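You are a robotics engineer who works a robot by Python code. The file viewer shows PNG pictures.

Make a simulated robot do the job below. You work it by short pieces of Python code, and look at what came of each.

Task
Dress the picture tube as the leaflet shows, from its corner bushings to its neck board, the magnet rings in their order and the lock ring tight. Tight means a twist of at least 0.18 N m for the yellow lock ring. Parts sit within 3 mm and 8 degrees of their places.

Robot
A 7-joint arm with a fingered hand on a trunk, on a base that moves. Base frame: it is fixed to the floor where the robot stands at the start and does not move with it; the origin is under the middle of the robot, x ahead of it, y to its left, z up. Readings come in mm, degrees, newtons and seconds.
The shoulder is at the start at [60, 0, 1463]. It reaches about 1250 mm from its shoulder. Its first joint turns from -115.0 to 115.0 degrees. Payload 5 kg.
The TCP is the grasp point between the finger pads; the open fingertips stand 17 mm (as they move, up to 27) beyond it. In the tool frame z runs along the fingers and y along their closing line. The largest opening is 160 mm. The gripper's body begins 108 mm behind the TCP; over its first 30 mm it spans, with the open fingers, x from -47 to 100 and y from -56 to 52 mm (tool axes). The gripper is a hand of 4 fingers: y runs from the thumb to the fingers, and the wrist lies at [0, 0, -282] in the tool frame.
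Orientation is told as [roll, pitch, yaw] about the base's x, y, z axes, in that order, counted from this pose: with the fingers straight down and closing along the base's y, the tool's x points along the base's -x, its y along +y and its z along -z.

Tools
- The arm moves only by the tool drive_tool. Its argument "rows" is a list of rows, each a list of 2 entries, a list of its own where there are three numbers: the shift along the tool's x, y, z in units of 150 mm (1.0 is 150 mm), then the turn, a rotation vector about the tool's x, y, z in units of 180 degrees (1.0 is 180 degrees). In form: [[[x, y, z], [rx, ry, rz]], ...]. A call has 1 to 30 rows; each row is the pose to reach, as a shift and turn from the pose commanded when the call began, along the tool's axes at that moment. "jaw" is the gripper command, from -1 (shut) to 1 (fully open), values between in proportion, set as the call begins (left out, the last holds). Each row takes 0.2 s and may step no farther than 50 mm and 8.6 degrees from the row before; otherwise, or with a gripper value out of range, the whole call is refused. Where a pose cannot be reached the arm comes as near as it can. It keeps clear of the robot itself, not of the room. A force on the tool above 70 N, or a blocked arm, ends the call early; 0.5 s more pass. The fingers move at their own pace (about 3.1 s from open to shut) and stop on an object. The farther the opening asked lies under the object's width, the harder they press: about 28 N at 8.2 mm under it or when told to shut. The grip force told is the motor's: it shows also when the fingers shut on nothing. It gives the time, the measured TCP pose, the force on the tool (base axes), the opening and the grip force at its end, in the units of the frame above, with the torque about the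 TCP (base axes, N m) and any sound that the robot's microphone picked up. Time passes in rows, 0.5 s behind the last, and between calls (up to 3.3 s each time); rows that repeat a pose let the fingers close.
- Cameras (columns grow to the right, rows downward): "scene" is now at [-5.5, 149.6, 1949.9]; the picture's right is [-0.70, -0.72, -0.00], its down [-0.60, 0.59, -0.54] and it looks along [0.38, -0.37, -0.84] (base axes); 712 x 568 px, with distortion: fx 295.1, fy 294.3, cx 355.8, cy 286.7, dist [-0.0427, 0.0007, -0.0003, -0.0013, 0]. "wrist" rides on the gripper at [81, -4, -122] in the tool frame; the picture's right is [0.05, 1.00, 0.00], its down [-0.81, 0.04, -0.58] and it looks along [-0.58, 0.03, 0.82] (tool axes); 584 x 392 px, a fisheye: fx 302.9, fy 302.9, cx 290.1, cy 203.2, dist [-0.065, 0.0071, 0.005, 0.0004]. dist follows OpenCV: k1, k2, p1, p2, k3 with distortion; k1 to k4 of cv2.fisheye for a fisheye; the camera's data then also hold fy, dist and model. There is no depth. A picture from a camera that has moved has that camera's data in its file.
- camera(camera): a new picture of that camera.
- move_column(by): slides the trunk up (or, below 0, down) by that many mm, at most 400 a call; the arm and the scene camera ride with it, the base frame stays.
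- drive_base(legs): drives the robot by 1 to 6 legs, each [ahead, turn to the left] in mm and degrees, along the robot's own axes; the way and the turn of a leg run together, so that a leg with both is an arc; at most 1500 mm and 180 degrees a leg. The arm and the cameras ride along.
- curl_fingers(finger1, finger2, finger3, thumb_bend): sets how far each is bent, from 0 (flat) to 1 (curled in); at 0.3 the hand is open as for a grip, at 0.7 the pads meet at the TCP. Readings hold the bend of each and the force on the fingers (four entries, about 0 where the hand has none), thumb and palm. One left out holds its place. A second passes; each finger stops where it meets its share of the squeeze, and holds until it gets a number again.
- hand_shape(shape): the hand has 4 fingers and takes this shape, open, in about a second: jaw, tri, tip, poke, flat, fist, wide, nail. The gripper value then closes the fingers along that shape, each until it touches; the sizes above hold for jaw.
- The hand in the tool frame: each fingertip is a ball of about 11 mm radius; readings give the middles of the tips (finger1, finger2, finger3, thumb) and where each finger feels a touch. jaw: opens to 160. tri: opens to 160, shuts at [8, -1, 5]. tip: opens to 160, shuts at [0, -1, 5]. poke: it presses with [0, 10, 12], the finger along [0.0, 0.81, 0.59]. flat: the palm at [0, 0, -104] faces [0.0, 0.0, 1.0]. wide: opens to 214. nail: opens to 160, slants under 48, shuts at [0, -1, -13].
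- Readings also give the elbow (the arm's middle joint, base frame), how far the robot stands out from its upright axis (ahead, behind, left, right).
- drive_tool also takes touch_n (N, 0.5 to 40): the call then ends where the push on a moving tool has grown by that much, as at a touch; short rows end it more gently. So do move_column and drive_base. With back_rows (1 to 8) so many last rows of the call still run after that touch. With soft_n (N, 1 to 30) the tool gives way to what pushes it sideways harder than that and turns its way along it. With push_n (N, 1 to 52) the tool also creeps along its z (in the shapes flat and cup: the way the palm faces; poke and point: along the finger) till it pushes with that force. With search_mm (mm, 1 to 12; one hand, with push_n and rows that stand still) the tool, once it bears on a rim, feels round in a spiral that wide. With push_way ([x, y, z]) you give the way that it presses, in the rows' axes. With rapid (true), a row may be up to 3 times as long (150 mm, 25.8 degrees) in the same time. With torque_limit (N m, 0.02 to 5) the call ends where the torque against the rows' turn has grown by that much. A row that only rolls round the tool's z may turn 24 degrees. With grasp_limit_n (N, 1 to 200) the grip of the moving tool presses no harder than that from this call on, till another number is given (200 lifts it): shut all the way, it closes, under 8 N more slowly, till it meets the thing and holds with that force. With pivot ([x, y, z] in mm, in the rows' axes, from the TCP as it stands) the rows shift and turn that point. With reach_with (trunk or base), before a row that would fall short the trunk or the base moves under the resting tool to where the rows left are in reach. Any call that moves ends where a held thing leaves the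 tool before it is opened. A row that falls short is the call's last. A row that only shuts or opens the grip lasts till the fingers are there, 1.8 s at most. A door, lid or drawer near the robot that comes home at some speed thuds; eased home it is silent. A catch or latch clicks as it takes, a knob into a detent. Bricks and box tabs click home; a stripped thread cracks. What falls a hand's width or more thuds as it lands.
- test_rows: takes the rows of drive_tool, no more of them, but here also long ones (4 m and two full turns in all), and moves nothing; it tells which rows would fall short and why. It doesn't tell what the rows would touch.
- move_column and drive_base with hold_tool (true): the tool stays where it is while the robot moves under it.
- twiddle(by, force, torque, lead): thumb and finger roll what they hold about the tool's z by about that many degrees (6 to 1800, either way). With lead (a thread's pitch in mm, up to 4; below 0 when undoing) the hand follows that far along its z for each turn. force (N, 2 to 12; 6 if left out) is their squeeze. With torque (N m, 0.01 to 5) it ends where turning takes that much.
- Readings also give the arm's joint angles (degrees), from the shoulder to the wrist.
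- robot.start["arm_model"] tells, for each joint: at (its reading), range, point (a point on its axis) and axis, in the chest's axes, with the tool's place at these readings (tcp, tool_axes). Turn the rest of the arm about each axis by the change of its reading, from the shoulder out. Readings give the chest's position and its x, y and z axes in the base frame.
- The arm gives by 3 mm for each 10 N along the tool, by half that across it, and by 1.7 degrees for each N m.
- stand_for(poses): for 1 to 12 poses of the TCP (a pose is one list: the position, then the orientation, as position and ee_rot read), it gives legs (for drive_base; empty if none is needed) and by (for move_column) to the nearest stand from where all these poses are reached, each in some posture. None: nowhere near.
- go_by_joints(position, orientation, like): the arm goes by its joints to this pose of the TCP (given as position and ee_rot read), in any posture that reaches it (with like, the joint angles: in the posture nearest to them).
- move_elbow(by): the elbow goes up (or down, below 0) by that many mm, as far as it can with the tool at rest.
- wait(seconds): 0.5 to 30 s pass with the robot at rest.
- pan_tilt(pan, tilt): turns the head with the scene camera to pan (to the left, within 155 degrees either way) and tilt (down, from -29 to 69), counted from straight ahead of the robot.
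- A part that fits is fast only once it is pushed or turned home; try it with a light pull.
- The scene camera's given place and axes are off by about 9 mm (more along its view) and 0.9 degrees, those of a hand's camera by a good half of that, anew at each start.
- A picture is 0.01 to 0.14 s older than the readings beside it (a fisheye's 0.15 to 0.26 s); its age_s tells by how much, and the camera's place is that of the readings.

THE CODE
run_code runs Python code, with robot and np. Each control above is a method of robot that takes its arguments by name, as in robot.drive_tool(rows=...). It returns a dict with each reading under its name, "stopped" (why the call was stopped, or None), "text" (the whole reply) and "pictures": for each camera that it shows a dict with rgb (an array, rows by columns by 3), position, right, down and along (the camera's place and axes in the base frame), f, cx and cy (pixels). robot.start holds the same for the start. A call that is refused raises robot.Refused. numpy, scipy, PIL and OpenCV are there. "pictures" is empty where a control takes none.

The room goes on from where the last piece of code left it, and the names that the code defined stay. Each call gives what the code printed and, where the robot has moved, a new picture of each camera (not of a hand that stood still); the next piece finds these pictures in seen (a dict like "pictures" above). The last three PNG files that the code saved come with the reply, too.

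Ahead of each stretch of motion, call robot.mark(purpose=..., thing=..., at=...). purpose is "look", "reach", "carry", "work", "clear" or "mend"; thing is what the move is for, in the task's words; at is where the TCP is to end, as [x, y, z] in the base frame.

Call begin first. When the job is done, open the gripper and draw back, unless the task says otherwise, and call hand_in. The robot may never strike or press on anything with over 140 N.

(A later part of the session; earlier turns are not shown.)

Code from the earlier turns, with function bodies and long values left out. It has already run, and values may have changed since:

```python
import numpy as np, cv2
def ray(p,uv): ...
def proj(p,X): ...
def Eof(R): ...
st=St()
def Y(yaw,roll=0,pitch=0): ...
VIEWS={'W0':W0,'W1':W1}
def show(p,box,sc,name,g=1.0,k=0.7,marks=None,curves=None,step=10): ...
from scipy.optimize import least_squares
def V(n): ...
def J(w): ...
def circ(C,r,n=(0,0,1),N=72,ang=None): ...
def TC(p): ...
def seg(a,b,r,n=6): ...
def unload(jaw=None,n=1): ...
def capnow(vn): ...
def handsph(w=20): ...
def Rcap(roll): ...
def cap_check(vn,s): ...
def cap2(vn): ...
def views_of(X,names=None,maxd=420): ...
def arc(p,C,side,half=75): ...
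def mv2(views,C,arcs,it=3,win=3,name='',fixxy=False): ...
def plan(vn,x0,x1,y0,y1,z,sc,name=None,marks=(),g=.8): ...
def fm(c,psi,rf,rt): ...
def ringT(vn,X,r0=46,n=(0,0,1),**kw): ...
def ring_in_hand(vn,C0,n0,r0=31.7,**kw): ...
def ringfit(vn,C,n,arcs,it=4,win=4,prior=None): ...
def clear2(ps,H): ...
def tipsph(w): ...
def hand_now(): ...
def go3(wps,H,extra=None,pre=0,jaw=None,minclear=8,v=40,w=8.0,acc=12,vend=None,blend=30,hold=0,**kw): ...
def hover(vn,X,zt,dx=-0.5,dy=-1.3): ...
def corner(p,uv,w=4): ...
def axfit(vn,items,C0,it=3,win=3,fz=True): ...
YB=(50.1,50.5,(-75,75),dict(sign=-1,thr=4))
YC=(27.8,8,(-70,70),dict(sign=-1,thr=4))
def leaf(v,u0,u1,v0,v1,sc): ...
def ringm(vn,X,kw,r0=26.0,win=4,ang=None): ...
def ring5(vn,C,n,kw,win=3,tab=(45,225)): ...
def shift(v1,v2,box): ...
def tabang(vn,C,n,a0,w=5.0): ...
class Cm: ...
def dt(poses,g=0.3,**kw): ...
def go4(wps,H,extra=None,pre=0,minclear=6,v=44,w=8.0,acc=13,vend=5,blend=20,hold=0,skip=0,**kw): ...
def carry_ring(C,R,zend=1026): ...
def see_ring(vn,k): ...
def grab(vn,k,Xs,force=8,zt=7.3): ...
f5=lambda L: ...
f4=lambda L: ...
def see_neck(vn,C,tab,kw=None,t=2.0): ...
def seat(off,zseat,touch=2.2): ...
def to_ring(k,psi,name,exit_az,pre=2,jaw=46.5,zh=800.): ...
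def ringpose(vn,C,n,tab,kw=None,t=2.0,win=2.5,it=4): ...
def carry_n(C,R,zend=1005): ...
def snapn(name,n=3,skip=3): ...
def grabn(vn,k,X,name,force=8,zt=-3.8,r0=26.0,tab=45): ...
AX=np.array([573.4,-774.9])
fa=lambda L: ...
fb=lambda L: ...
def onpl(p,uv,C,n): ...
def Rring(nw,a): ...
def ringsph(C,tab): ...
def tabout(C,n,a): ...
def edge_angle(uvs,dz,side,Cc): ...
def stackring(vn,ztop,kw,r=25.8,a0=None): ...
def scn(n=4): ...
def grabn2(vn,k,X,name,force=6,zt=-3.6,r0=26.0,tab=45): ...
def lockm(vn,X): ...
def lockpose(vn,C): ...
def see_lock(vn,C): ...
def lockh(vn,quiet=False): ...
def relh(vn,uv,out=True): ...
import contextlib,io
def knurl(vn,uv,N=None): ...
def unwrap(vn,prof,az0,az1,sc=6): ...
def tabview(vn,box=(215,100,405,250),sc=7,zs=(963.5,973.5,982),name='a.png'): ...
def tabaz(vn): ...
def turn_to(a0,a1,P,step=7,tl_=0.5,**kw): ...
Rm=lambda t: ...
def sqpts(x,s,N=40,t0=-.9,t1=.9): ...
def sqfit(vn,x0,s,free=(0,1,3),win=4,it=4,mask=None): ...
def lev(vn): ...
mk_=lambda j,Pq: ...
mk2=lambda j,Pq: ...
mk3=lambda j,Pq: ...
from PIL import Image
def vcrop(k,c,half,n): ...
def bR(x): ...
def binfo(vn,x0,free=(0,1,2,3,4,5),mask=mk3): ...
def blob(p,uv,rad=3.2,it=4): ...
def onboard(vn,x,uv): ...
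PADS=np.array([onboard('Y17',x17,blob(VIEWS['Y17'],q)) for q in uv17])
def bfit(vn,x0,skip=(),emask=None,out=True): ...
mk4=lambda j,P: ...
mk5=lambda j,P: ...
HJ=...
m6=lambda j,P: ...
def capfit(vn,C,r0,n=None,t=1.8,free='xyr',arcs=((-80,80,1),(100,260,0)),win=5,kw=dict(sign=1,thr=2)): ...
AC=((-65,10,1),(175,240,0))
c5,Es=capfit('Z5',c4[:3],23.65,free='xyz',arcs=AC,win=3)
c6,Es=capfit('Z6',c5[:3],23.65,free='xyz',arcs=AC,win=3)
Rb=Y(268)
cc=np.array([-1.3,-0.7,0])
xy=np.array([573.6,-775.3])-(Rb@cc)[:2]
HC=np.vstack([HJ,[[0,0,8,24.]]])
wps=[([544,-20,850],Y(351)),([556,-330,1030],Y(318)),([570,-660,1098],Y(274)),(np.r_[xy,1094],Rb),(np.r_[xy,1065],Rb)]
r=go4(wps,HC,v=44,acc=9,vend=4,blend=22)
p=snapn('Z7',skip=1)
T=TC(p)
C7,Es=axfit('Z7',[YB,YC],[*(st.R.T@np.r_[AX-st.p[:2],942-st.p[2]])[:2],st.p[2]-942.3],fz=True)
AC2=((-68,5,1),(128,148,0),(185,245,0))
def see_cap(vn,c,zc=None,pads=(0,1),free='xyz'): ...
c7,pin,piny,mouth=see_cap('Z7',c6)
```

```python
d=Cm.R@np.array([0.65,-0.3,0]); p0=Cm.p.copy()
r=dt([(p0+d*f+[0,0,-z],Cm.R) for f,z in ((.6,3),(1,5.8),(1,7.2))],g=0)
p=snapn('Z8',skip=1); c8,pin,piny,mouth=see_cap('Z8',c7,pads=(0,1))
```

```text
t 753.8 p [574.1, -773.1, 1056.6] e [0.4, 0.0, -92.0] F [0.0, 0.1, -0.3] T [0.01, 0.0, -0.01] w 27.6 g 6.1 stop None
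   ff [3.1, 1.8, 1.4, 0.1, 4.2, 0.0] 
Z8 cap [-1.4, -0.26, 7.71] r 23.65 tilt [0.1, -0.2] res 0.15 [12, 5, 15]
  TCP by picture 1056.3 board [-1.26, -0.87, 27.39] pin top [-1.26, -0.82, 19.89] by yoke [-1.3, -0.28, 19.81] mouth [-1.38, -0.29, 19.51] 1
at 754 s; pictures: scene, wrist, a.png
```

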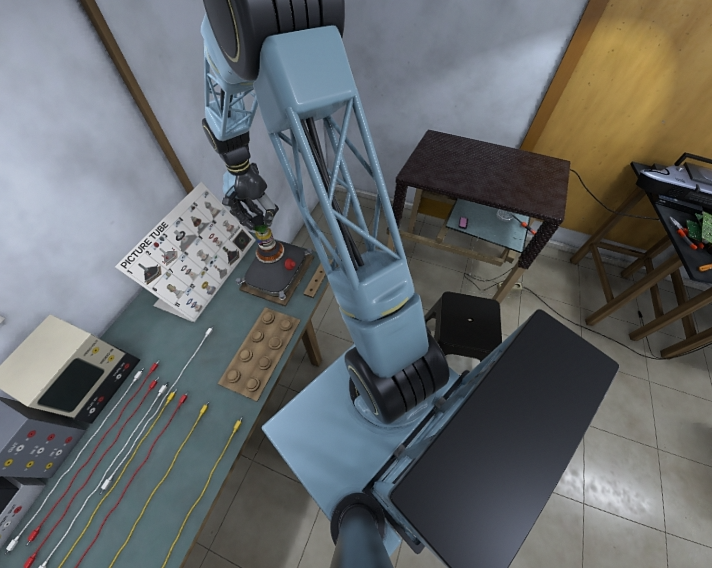

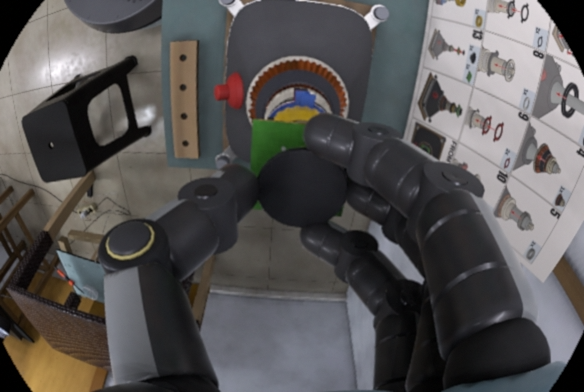

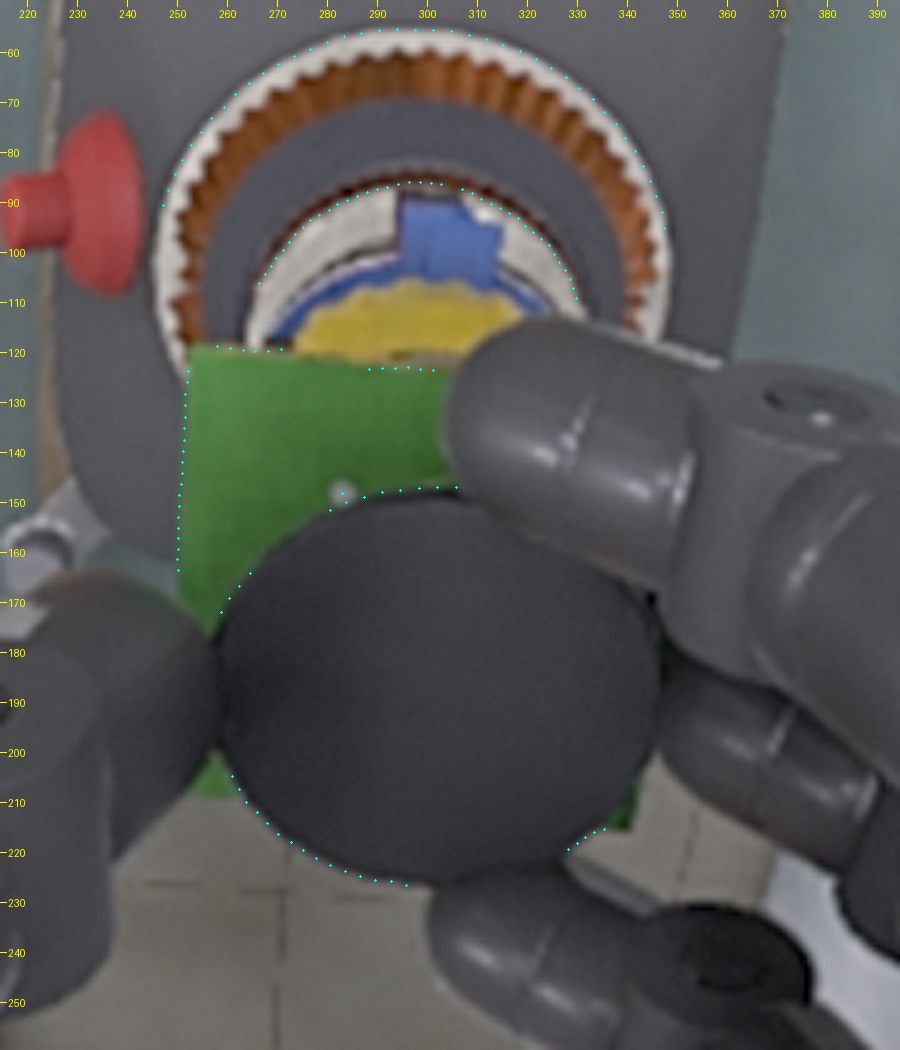

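```python
robot.mark(purpose='work',thing='black cap',at=[574.1,-773.1,1049])
p0=Cm.p+Cm.R@np.array([0,-0.15,0]); Rc=Cm.R.copy()
r=dt([(p0+[0,0,-0.6*(i+1)],Rc) for i in range(14)],touch_n=3,g=0)
if r['stopped']: Cm.p=np.r_[p0[:2],st.p[2]]
print(r['fingertips'],r.get('touch'))
p=snapn('Z9',skip=1); c9,pin,piny,mouth=see_cap('Z9',c8,pads=())
capfit('Z9',c9[:3],23.65,n=[0.002,-0.003,1],free='xyzab',arcs=AC2,win=3,kw=dict(sign=1,thr=4))
```

```text
t 757.5 p [574.4, -773.1, 1049.7] e [0.3, 0.0, -92.0] F [0.3, 0.5, 1.2] T [0.0, 0.01, 0.03] w 27.6 g 6.4 stop stopped in row 14: the force on the tool changed by as much as was asked; the commanded pose now lies on the row's line, as far along as the tool got
   ff [3.3, 1.9, 1.8, 0.1, 4.9, 0.1] 
[[29.6, 7.5, 7.1], [-0.7, 30.9, 5.5], [-30.0, 10.6, 6.1], [-0.4, -35.4, 4.0]] [[22.3, 4.7, 6.8], [-0.2, 23.7, 6.0], [-23.2, 6.1, 5.9], [0.0, -24.8, 7.3]]
Z9 cap [-1.08, 0.21, 6.86] r 23.65 tilt [0.1, -0.2] res 0.07 [7, 3, 15]
  TCP by picture 1050.1 board [-2.35, -0.96, 21.12] pin top [-2.35, -0.92, 13.62] by yoke [-2.23, -0.45, 13.63] mouth [-1.06, 0.17, 18.66] 0
Z9 cap [-1.79, 0.01, 7.98] r 23.65 tilt [-0.7, 0.7] res 0.1 [7, 2, 15]
at 758 s; pictures: scene, wrist, a.png
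```

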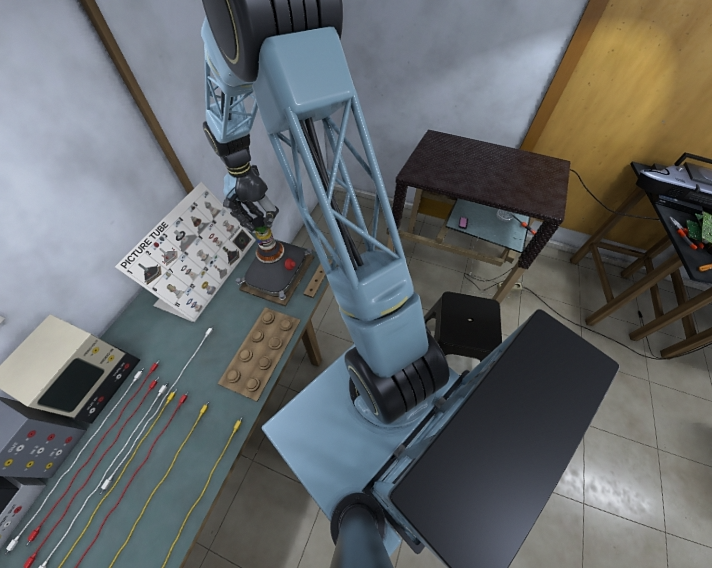

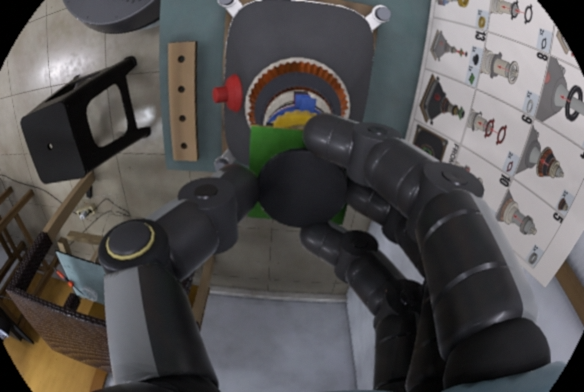

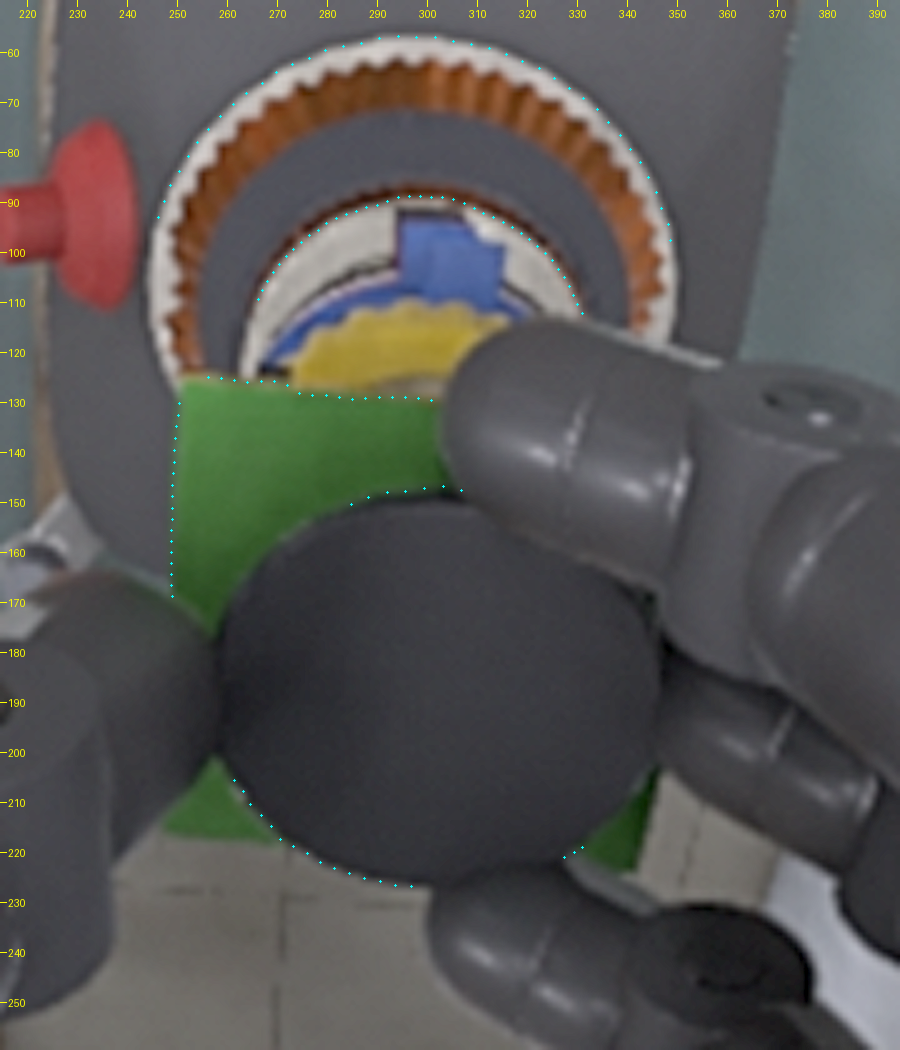

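```python
pz=Cm.p+Cm.R@np.array([-1.5,0.3,0])
r=dt([(Cm.p,Cm.R)]*3+[(Cm.p+(pz-Cm.p)*f+[0,0,z],Cm.R) for f,z in ((0,4),(.4,11),(1,16.5))],jaw=J(58),g=0)
print(r['fingertips'])
p=snapn('Z10',skip=1); T=TC(p); nt=st.R.T@[0,0,-1.]
c10,Es=capfit('Z10',[-0.7,-0.8,23.5],23.65,free='xyz',arcs=((-75,75,1),(110,250,0)),win=4,kw=dict(sign=1,thr=3))
capfit('Z10',c10[:3],23.65,free='xyzab',arcs=((-75,75,1),(110,250,0)),win=3,kw=dict(sign=1,thr=3))
C10,E2=axfit('Z10',[YB,YC],[*(st.R.T@np.r_[AX-st.p[:2],942-st.p[2]])[:2],st.p[2]-942.3],fz=True)
show(p,(215,50,395,260),5,'a.png',g=.7,curves=list(Es)+list(E2))
```

```text
t 760.2 p [573.9, -774.1, 1064.7] e [0.4, 0.0, -92.1] F [0.1, -0.9, 0.2] T [0.01, -0.01, 0.0] w 58.0 g 0.0 stop None
   ff [0.1, 0.0, 0.0, 0.0, 0.0, 0.1] 
[[30.2, 39.0, 5.9], [0.3, 40.1, 5.9], [-29.8, 38.3, 6.4], [0.1, -42.8, 4.2]]
Z10 cap [-1.53, 0.37, 24.62] r 23.65 tilt [0.0, -0.4] res 0.2 [37, 33]
Z10 cap [-1.71, 0.34, 24.99] r 23.65 tilt [-0.4, 0.3] res 0.21 [37, 34]
Z10 axis [-1.0, -0.54, 122.47] res 0.14 [40, 36]
at 760 s; pictures: scene, wrist, a.png
```

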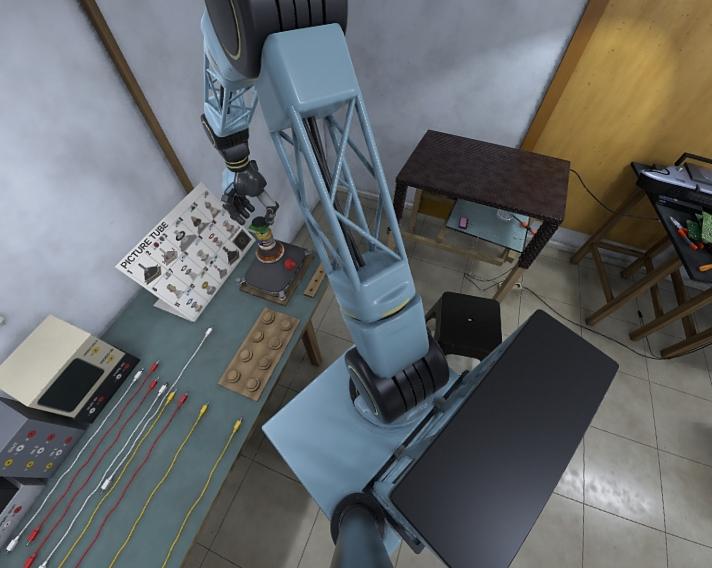

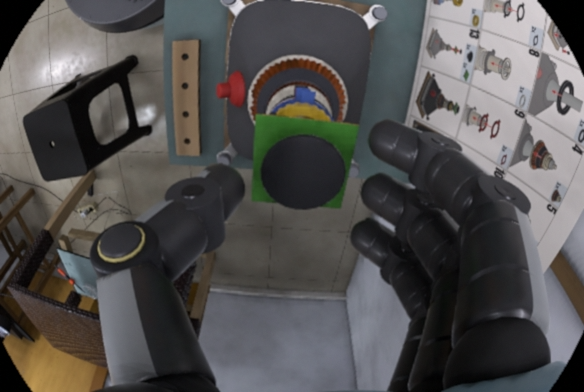

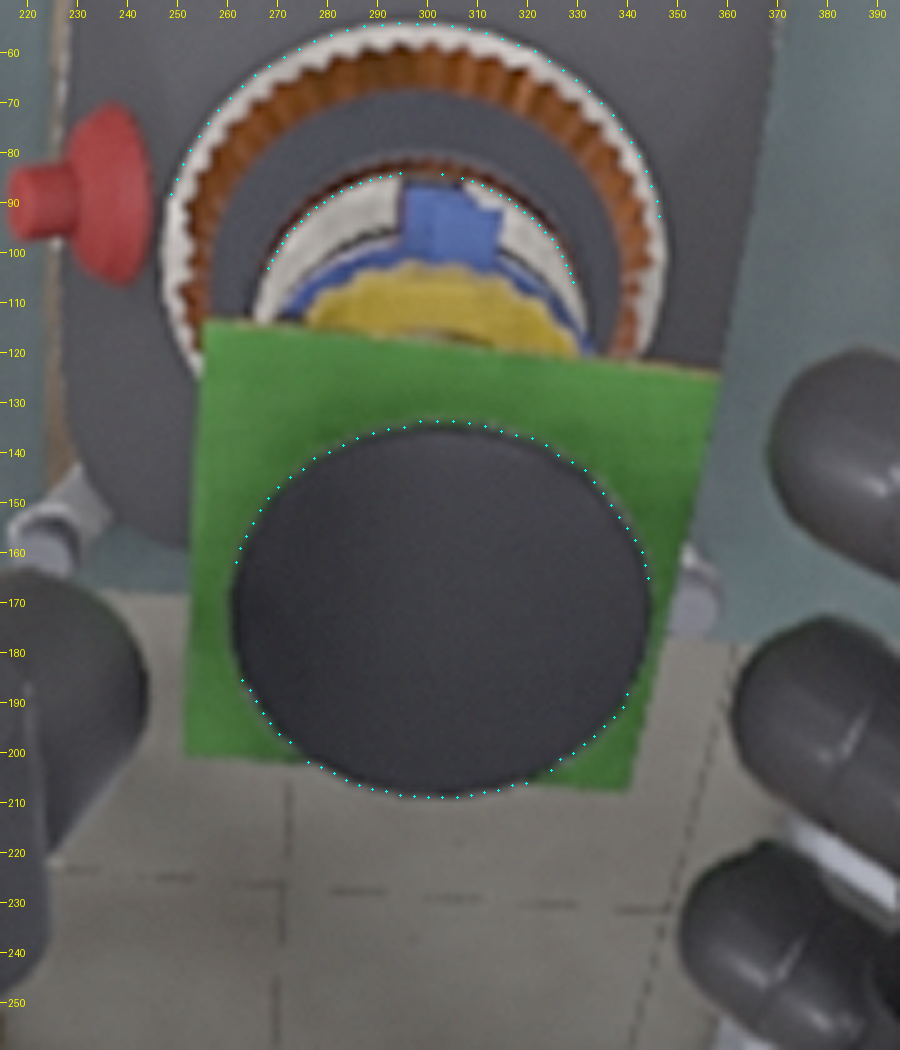

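```python
mb=lambda j,P:(j==1 and abs(P[0])<12) or (j==2 and abs(P[1])<17)
x0=np.r_[C10-86.7*nt,np.radians(Eof(st.R)[2]%360-180-84.3),0,0]
xb10,Eb=sqfit('Z10',x0,57.56,free=(0,1,2,3,4,5),mask=mb)
print('board top',(942.3+C10[2]-xb10[2]).round(1),'cap over board',(xb10[2]-c10[2]).round(1))
pz=Cm.p+Cm.R@np.array([-0.9,0.6,0])
r=dt([(pz,Cm.R)]*5,jaw=J(1),grasp_limit_n=200,g=0)
print(r['fingertips'])
r=dt([(Cm.p,Cm.R)]*8,push_n=14)
print(r['fingertips'],r.get('touch'),r.get('mean force'))
p=snapn('Z11',skip=1); T=TC(p); nt=st.R.T@[0,0,-1.]
C11,E2=axfit('Z11',[YB,YC],[*(st.R.T@np.r_[AX-st.p[:2],942-st.p[2]])[:2],st.p[2]-942.3],fz=True); print('TCP by picture',942.3+C11[2])
show(p,(215,50,395,260),5,'a.png',g=.7,curves=list(E2))
```

```text
Z10 centre [-1.01, -0.1, 35.65] ang 3.56 az 84.3 tilt [0.4, 0.7] side 57.56 res 0.17 [40, 22, 15, 40]
board top 1029.1 cap over board 11.0
t 761.7 p [574.4, -774.5, 1064.9] e [0.4, 0.0, -92.0] F [0.5, -0.4, -0.7] T [0.01, 0.02, -0.01] w 19.2 g 0.2 stop None
   ff [0.0, 0.0, 0.1, 0.1, 0.0, 0.0] 
[[29.0, 20.4, 6.4], [0.1, 22.2, 6.4], [-29.9, 21.0, 6.7], [-0.6, -21.5, 3.9]]
t 763.5 p [573.2, -774.2, 1060.9] e [0.4, -0.1, -92.1] F [-6.6, 0.1, 14.2] T [0.05, 0.03, -0.02] w 0.0 g 27.5 stop None
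   ff [0.0, 0.1, 0.1, 0.1, 0.0, 0.1] 
[[29.3, -3.7, -0.2], [0.1, 11.0, 6.3], [-29.5, -4.1, 0.2], [0.5, -6.4, 1.8]] None [-4.99, 0.55, 11.03]
Z11 axis [0.25, 0.13, 118.94] res 0.16 [40, 35]
TCP by picture 1061.240513367746
at 764 s; pictures: scene, wrist, a.png
```

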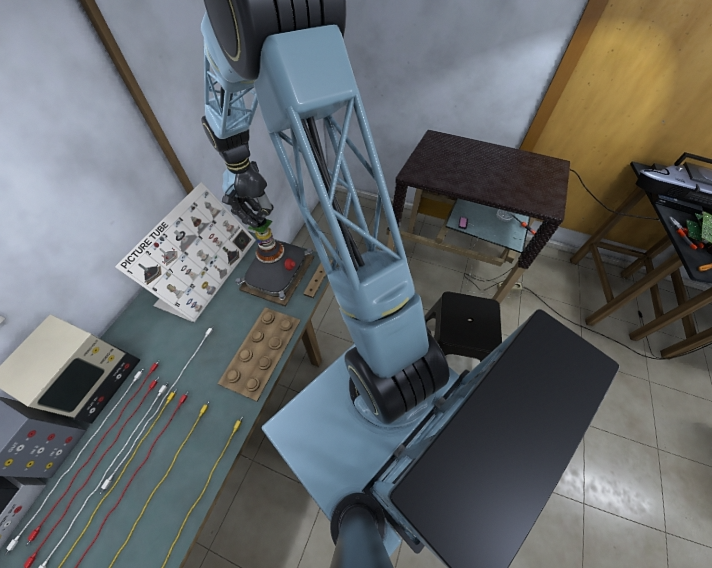

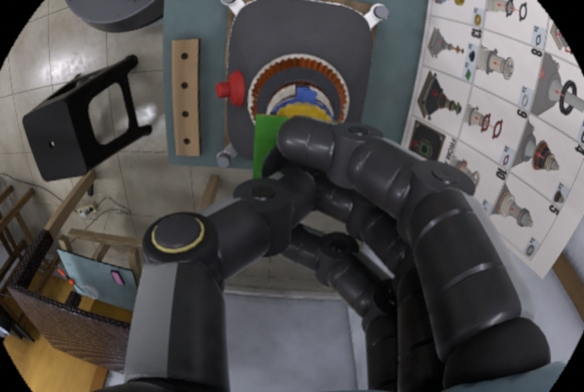

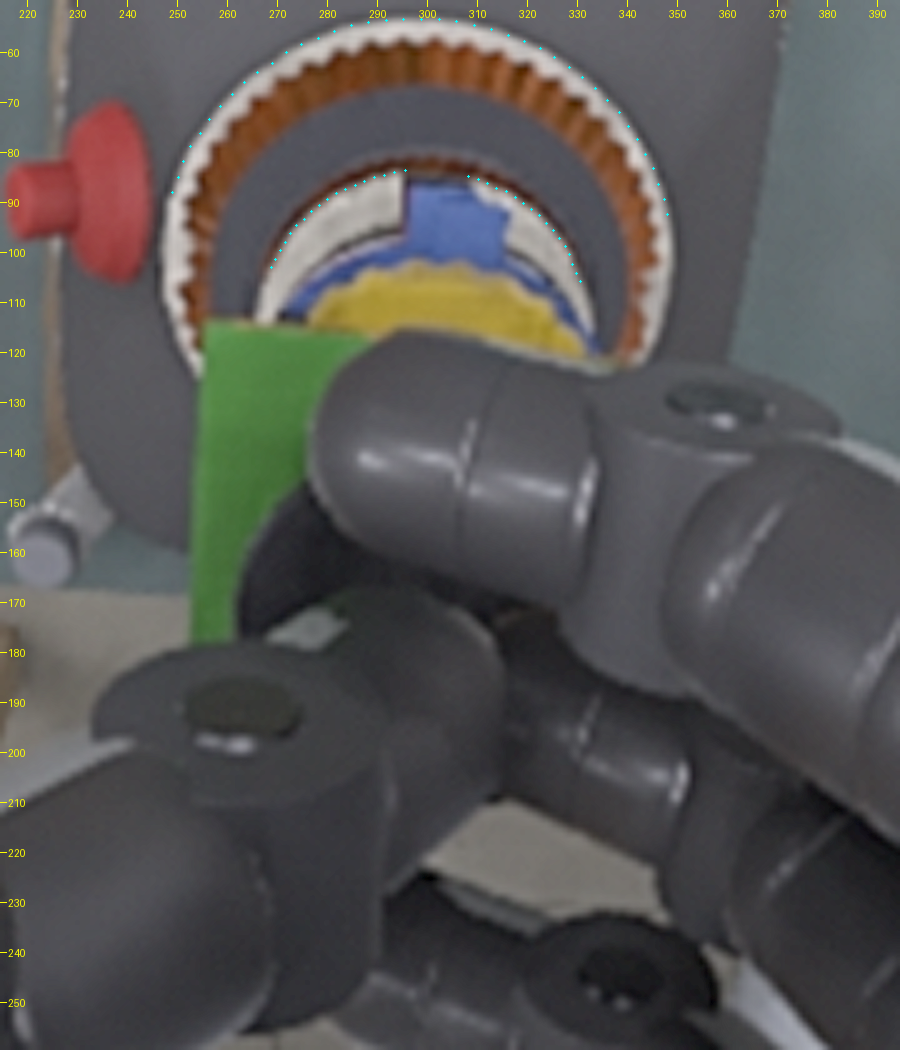

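```python
z0=st.p[2]
pz=Cm.p+Cm.R@np.array([0,-8.3,0])
r=dt([(np.r_[Cm.p[:2],z0+2],Cm.R),(np.r_[(Cm.p[:2]+pz[:2])/2,z0+2.5],Cm.R),(np.r_[pz[:2],z0+1.5],Cm.R)],g=0)
r=dt([(Cm.p,Cm.R)]*10,push_n=30)
print(r['fingertips'],r.get('touch'),r.get('mean force'))
p=snapn('Z12',skip=1); T=TC(p); nt=st.R.T@[0,0,-1.]
C12,E2=axfit('Z12',[YB,YC],[*(st.R.T@np.r_[AX-st.p[:2],942-st.p[2]])[:2],st.p[2]-942.3],fz=True); print('TCP by picture',942.3+C12[2])
show(p,(215,50,395,260),5,'a.png',g=.7,curves=list(E2))
```

```text
t 764.6 p [566.4, -774.3, 1061.1] e [0.5, 0.0, -91.9] F [1.3, -0.1, 6.0] T [-0.02, -0.11, 0.0] w 0.0 g 27.4 stop None
   ff [0.0, 0.1, 0.0, 0.0, 0.0, 0.0] 
t 767.0 p [568.5, -772.9, 1061.2] e [1.0, -0.1, -91.9] F [0.9, 1.4, 30.4] T [0.07, -0.36, 0.03] w 0.0 g 28.2 stop None
   ff [0.0, 0.0, 0.0, 0.1, 0.0, 0.0] 
[[29.4, -4.0, 0.5], [0.1, 13.2, 4.5], [-30.3, -4.6, 0.1], [-0.3, -2.8, 2.1]] None [2.01, 1.73, 26.07]
Z12 axis [-0.92, 3.61, 118.86] res 0.16 [40, 37]
TCP by picture 1061.155362384535
at 767 s; pictures: scene, wrist, a.png
```

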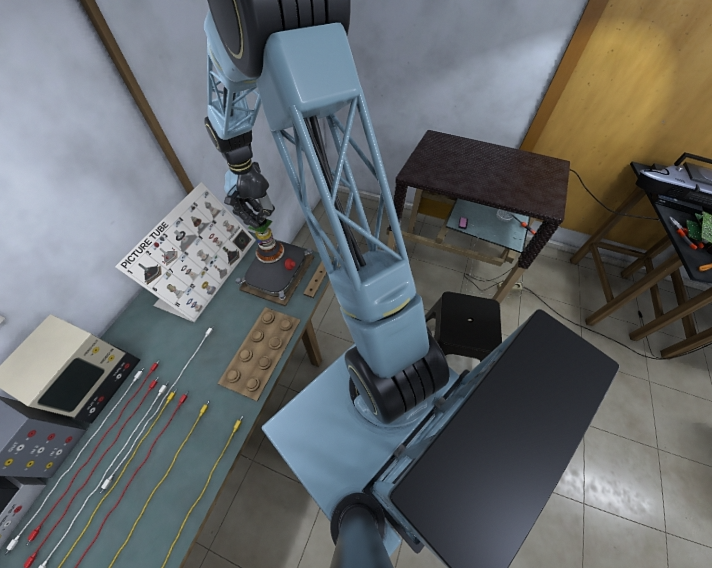

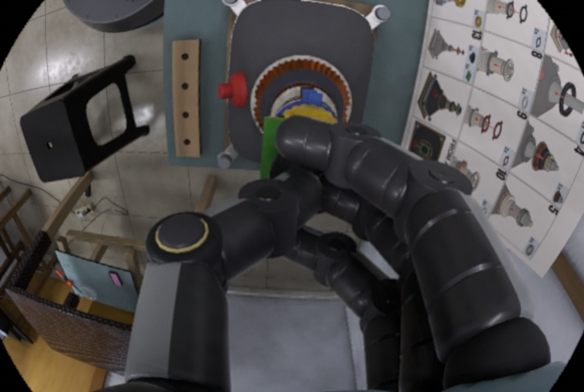

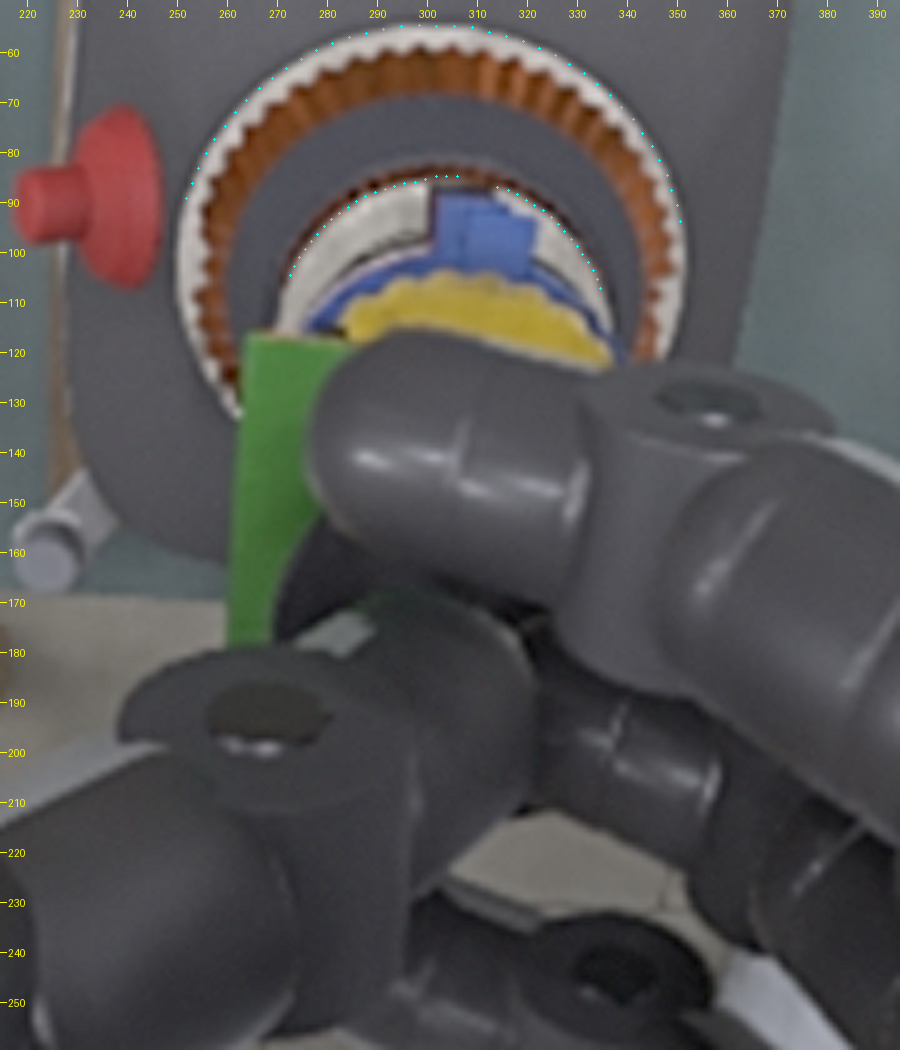

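```python
robot.mark(purpose='clear',thing='black cap',at=[500,-670,1190])
r=dt([(np.r_[Cm.p[:2],z],Cm.R) for z in (1062,1072)],g=0)
r=dt([(np.r_[Cm.p[:2]+np.array([5,0])*f,z],Y(268)) for f,z in ((.3,1082),(.6,1094),(.9,1104),(1,1110),(1,1112))],jaw=1)
p=snapn('Z13',skip=2); T=TC(p); nt=st.R.T@[0,0,-1.]
C13,E2=axfit('Z13',[YB,YC],[*(st.R.T@np.r_[AX-st.p[:2],942-st.p[2]])[:2],st.p[2]-942.3],fz=True)
x0=np.r_[C13-86.7*nt,np.radians(Eof(st.R)[2]%360-180-84.3),0,0]
xb13,Eb=sqfit('Z13',x0,57.56,free=(0,1,2,3,4,5),mask=lambda j,P:(j==1 and abs(P[0])<14) or (j==2 and abs(P[1])<17))
c13,Es=capfit('Z13',C13-98*nt,23.65,free='xyzab',arcs=((-75,75,1),(110,250,0)),win=3,kw=dict(sign=1,thr=3))
print('board top',(942.3+C13[2]-xb13[2]).round(1),'cap over board',(xb13[2]-c13[2]).round(1),'axis at board',(C13-86.7*nt).round(2))
show(p,(225,30,375,200),6,'a.png',g=.8,curves=list(E2)+list(Es)+list(Eb))
```

```text
t 768.3 p [566.2, -773.8, 1068.0] e [0.1, 0.0, -92.0] F [-0.9, -0.5, -0.3] T [0.0, 0.01, 0.0] w 0.0 g 28.0 stop None
   ff [0.0, 0.0, 0.0, 0.0, 0.1, 0.0] 
t 769.8 p [571.4, -775.6, 1110.3] e [0.1, 0.0, -91.9] F [-0.5, 0.4, 0.4] T [0.03, -0.05, 0.04] w 159.9 g 0.1 stop None
   ff [0.1, 0.1, 0.0, 0.0, 0.0, 0.1] 
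Z13 axis [-0.35, 1.09, 163.62] res 0.11 [40, 40]
Z13 centre [0.01, 1.12, 78.16] ang 3.74 az 84.4 tilt [0.1, 0.8] side 57.56 res 0.1 [37, 19, 15, 40]
Z13 cap [-1.08, 1.19, 68.09] r 23.65 tilt [-0.7, 0.2] res 0.14 [37, 31]
board top 1027.8 cap over board 10.1 axis at board [-0.3  1.2 76.9]
at 770 s; pictures: scene, wrist, a.png
```

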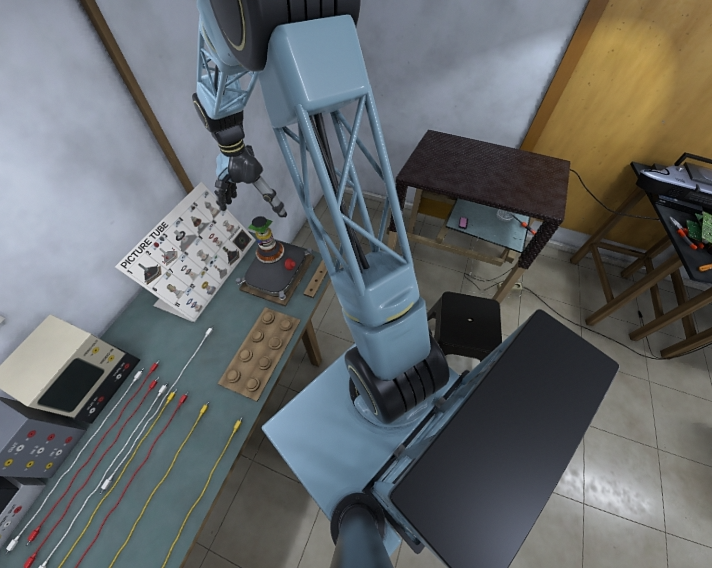

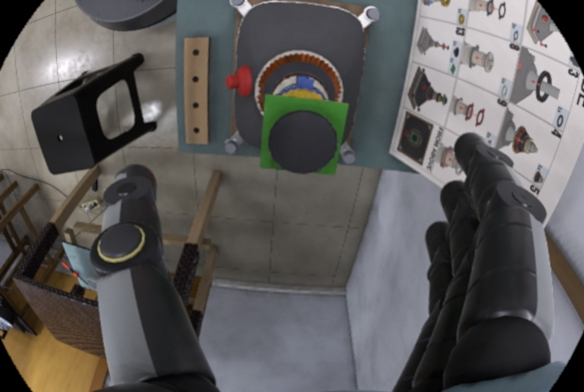

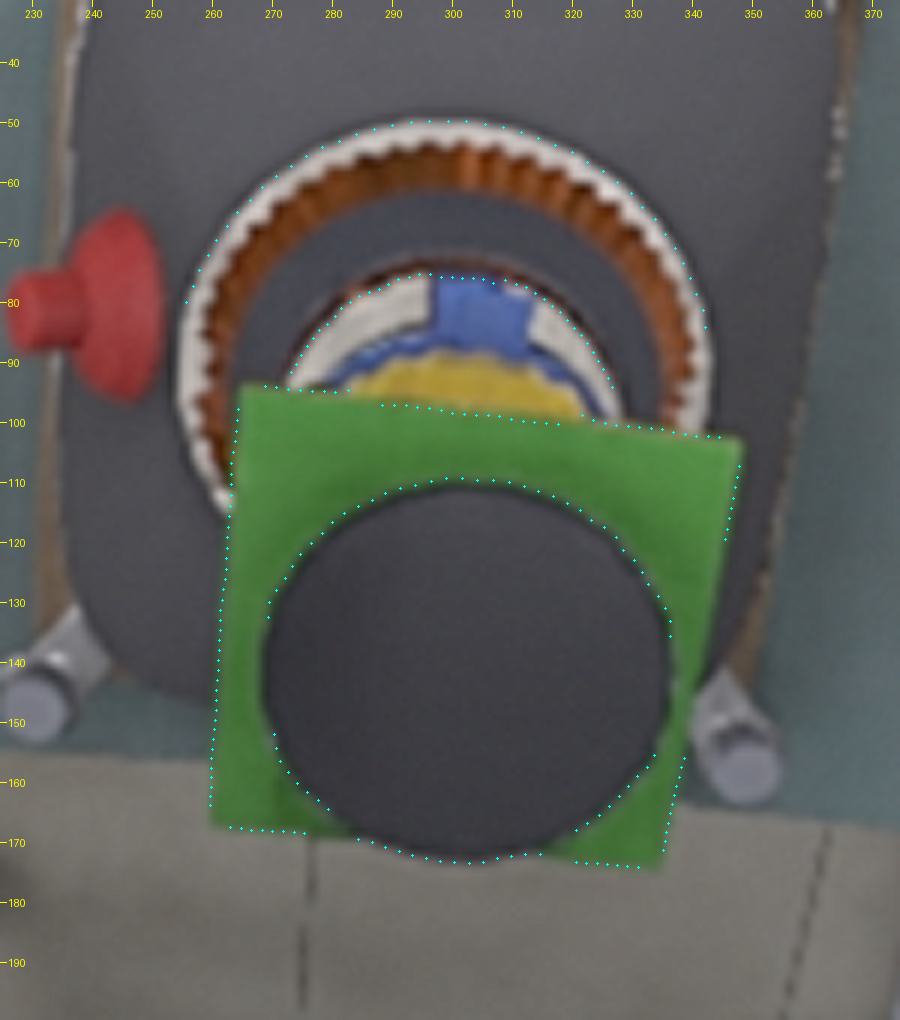

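```python
robot.mark(purpose='clear',thing='picture tube',at=[550,-540,1060])
HO=np.vstack([*[seg([x_,91,6],[x_,45,-110],13) for x_ in(-30,0,30)],seg([0,-93,4],[0,-45,-115],16),seg([60,-4,-130],[85,-4,-128],22,3),seg([0,0,-150],[0,0,-280],55,4)])
r=go4([([565,-700,1112],Y(270)),([550,-540,1060],Y(274))],HO,v=44,acc=13,vend=6,blend=30)
p=snapn('Z14',n=5,skip=2); q=proj(V('Z14'),[573.4,-774.9,1000]); print(q)
vcrop('Z14',[573.4,-774.9,970],110,1000).save('a.png')
sc=scn(6); show(sc,(200,190,350,330),7,'b.png')
```

```text
rows 9 clear (np.float64(101.5), 10, [-30.0, 91.0, 6.0, 13.0]) None
t 771.8 p [550.6, -535.6, 1056.5] e [-0.1, -0.3, -86.2] F [-0.2, 0.0, -0.2] T [0.0, -0.02, -0.02] w 159.2 g 0.1 stop None
   ff [0.1, 0.0, 0.0, 0.0, 0.0, 0.0] 
[295.  337.3]
at 772 s; pictures: scene, wrist, a.png, b.png
```

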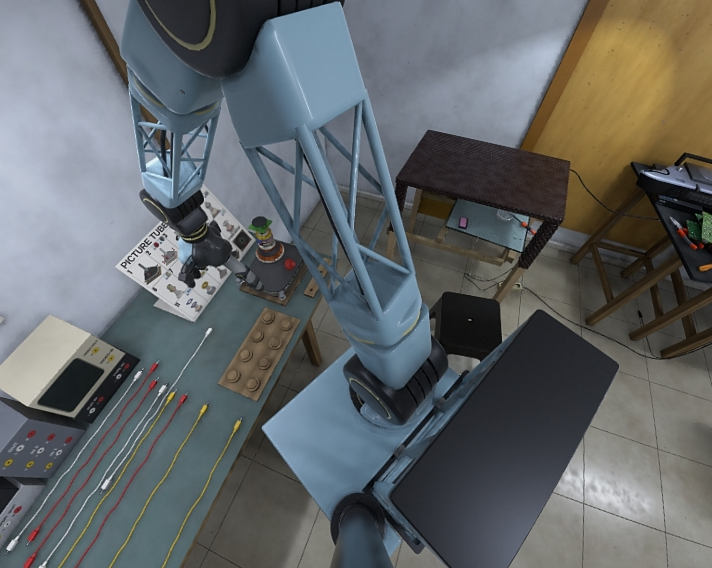

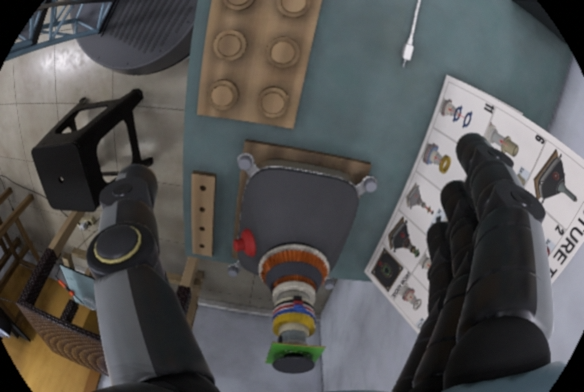

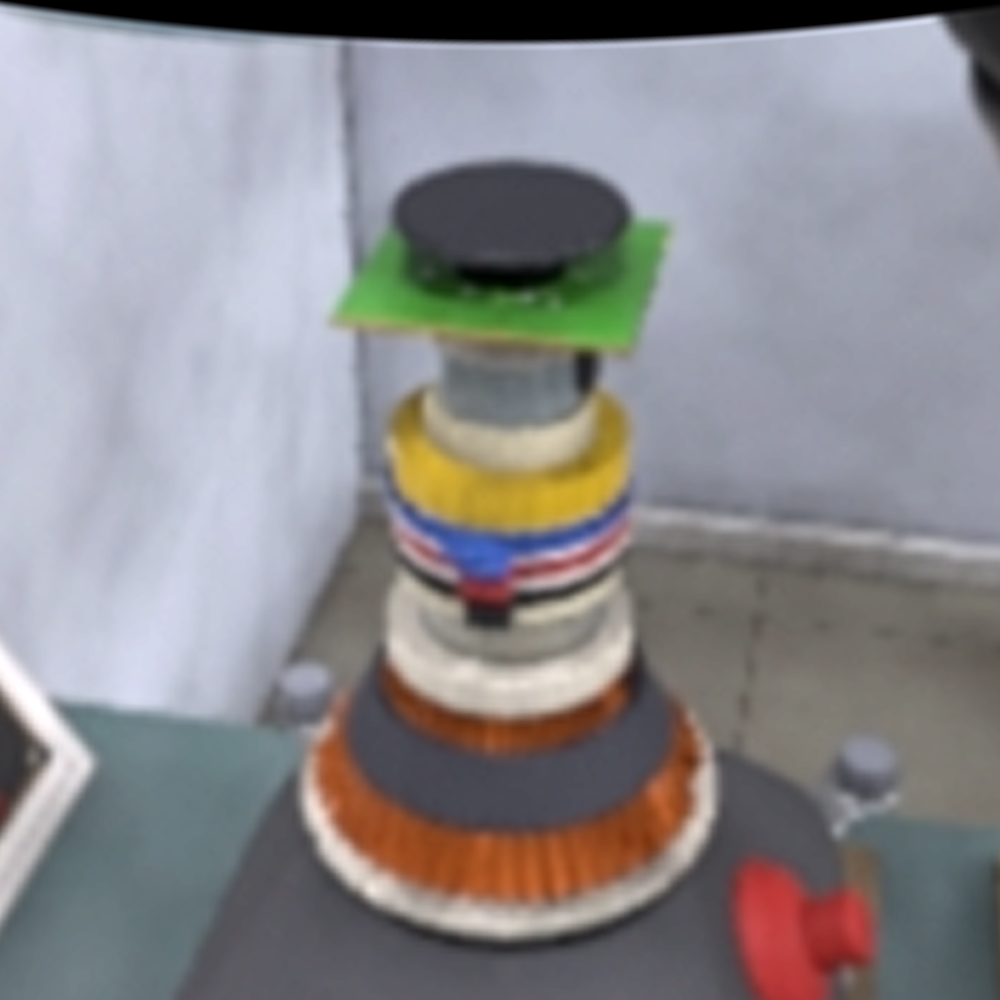

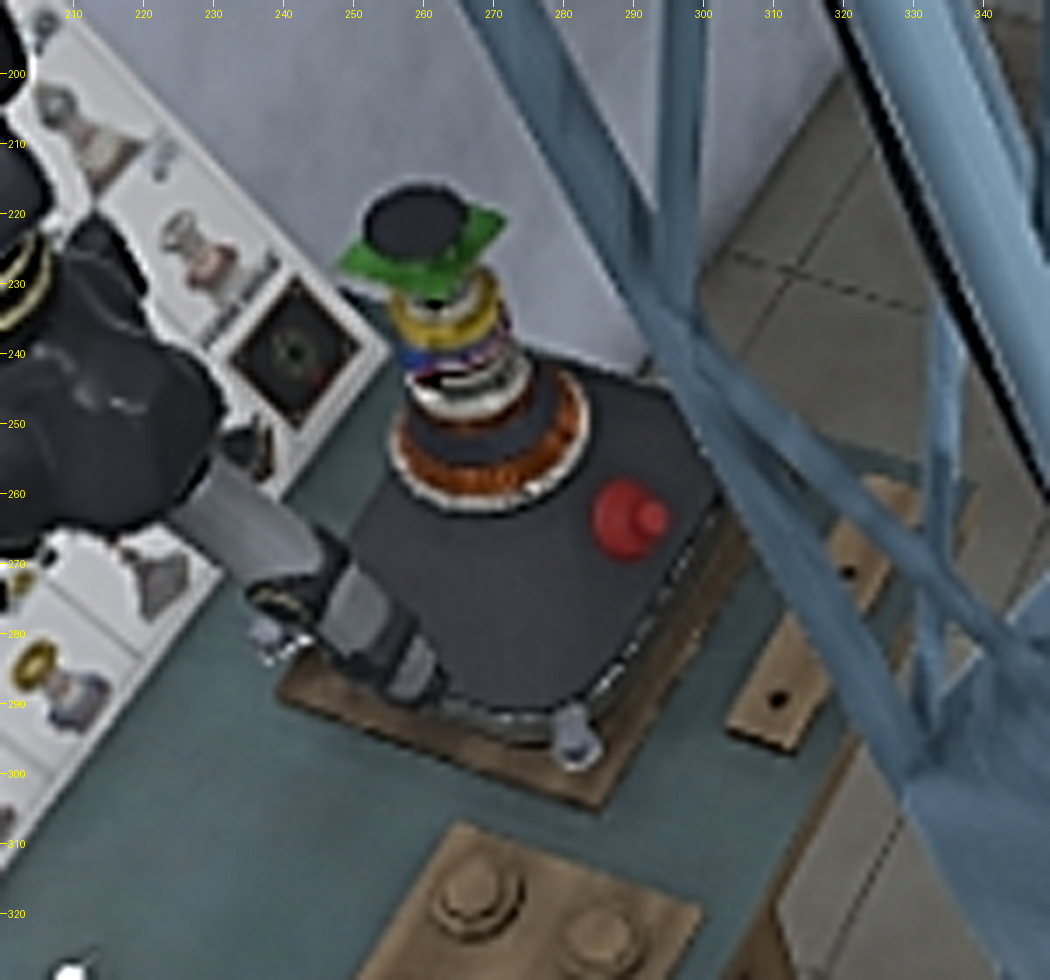

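```python
p=VIEWS['Z14']; T=TC(p); tR=p['tR']; nt=tR.T@[0,0,-1.]
C0=tR.T@(np.r_[AX,942.3]-p['tp']); 
C14,E2=axfit('Z14',[YB,YC],C0,win=4,fz=True)
cur=[proj(T,circ(C14-nt*(z-942.3),r_,nt,ang=(-85,85),N=25)) for r_,z in((14.5,1009.5),(14.5,1000),(18.1,992))]
a=show(p,(260,300,335,385),9,None,g=.7); b=show(p,(260,300,335,385),9,None,g=.7,curves=cur)
W=Image.new('RGB',(a.width*2,a.height)); W.paste(a,(0,0)); W.paste(b,(a.width,0)); W.save('a.png')
ims=[leaf(k,245,335,0,90,6).point(lambda v:min(255,int(v*1.4))) for k in ['Y17','Y26','Z13']]
W=Image.new('RGB',(1620,540))
for i,im in enumerate(ims): W.paste(im,(i*540,0))
W.save('b.png')
```

```text
Z14 axis [-232.08, 5.8, 113.17] res 0.08 [40, 40]
at 772 s; pictures: a.png, b.png
```

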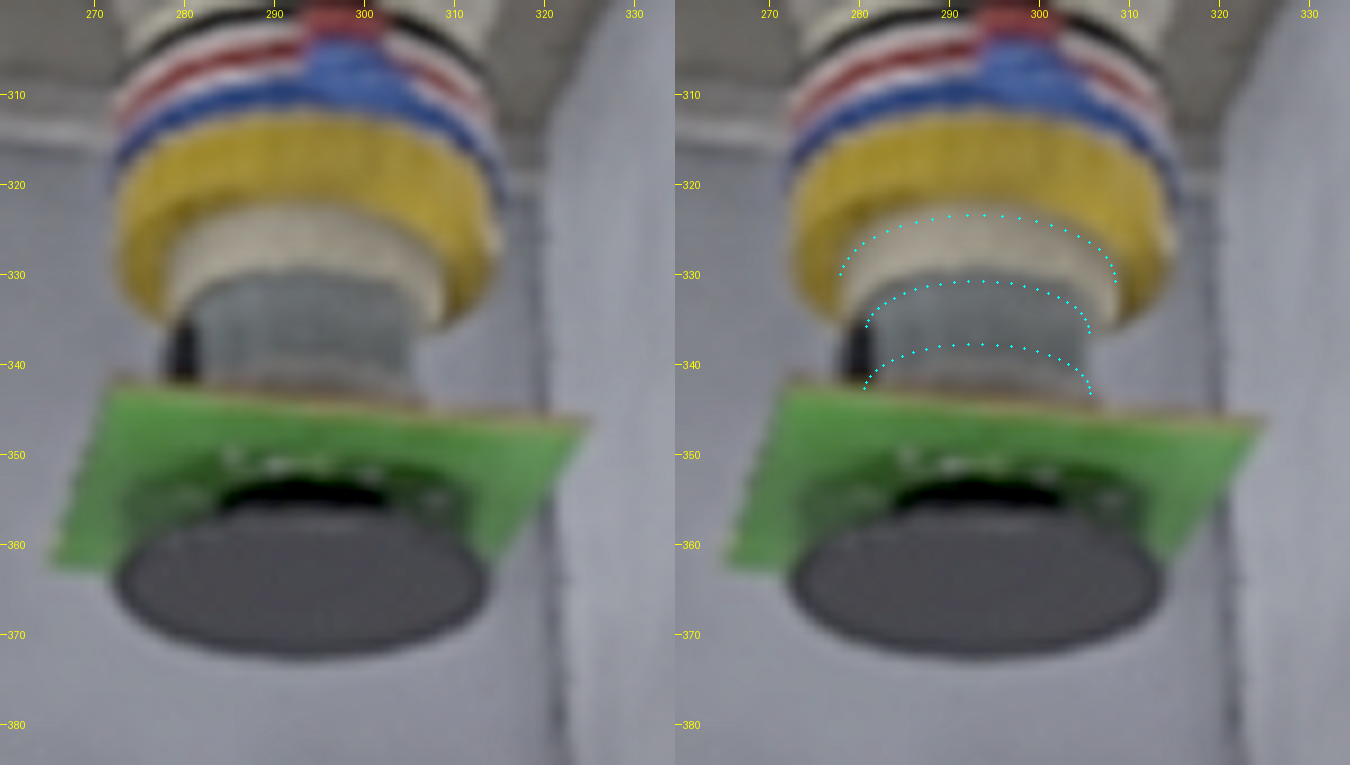

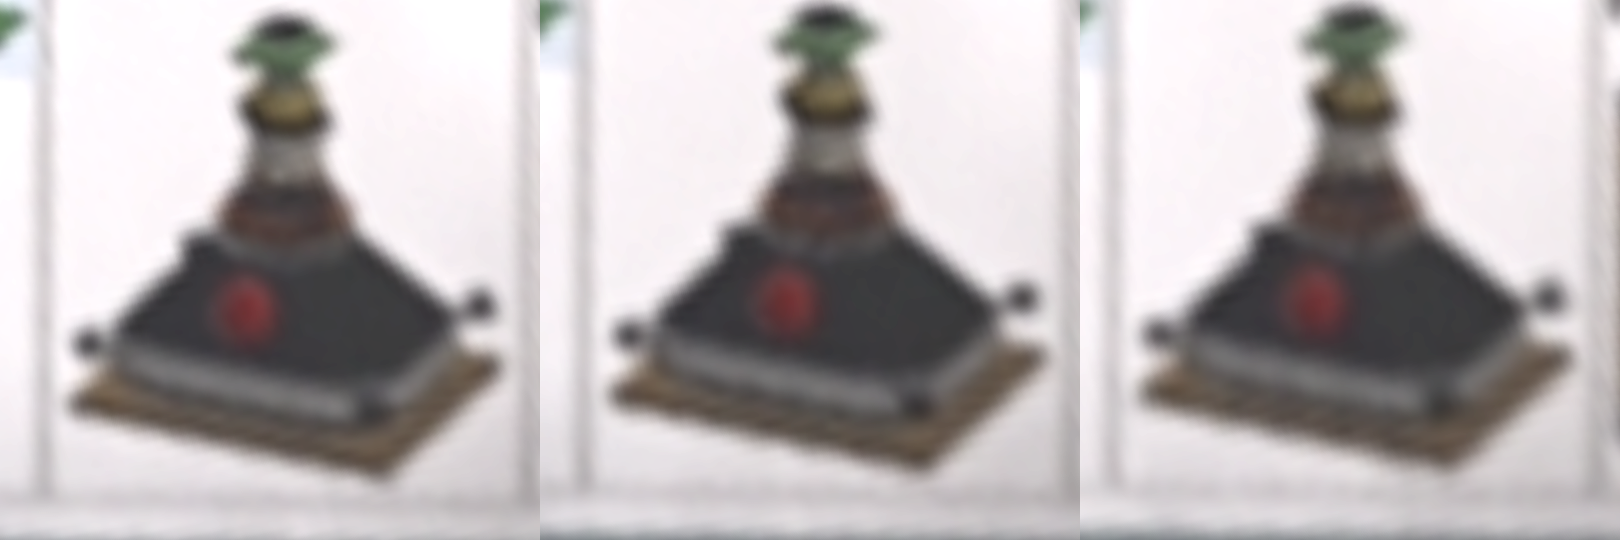

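Request:
hand_in()

```text
Handed in.
```

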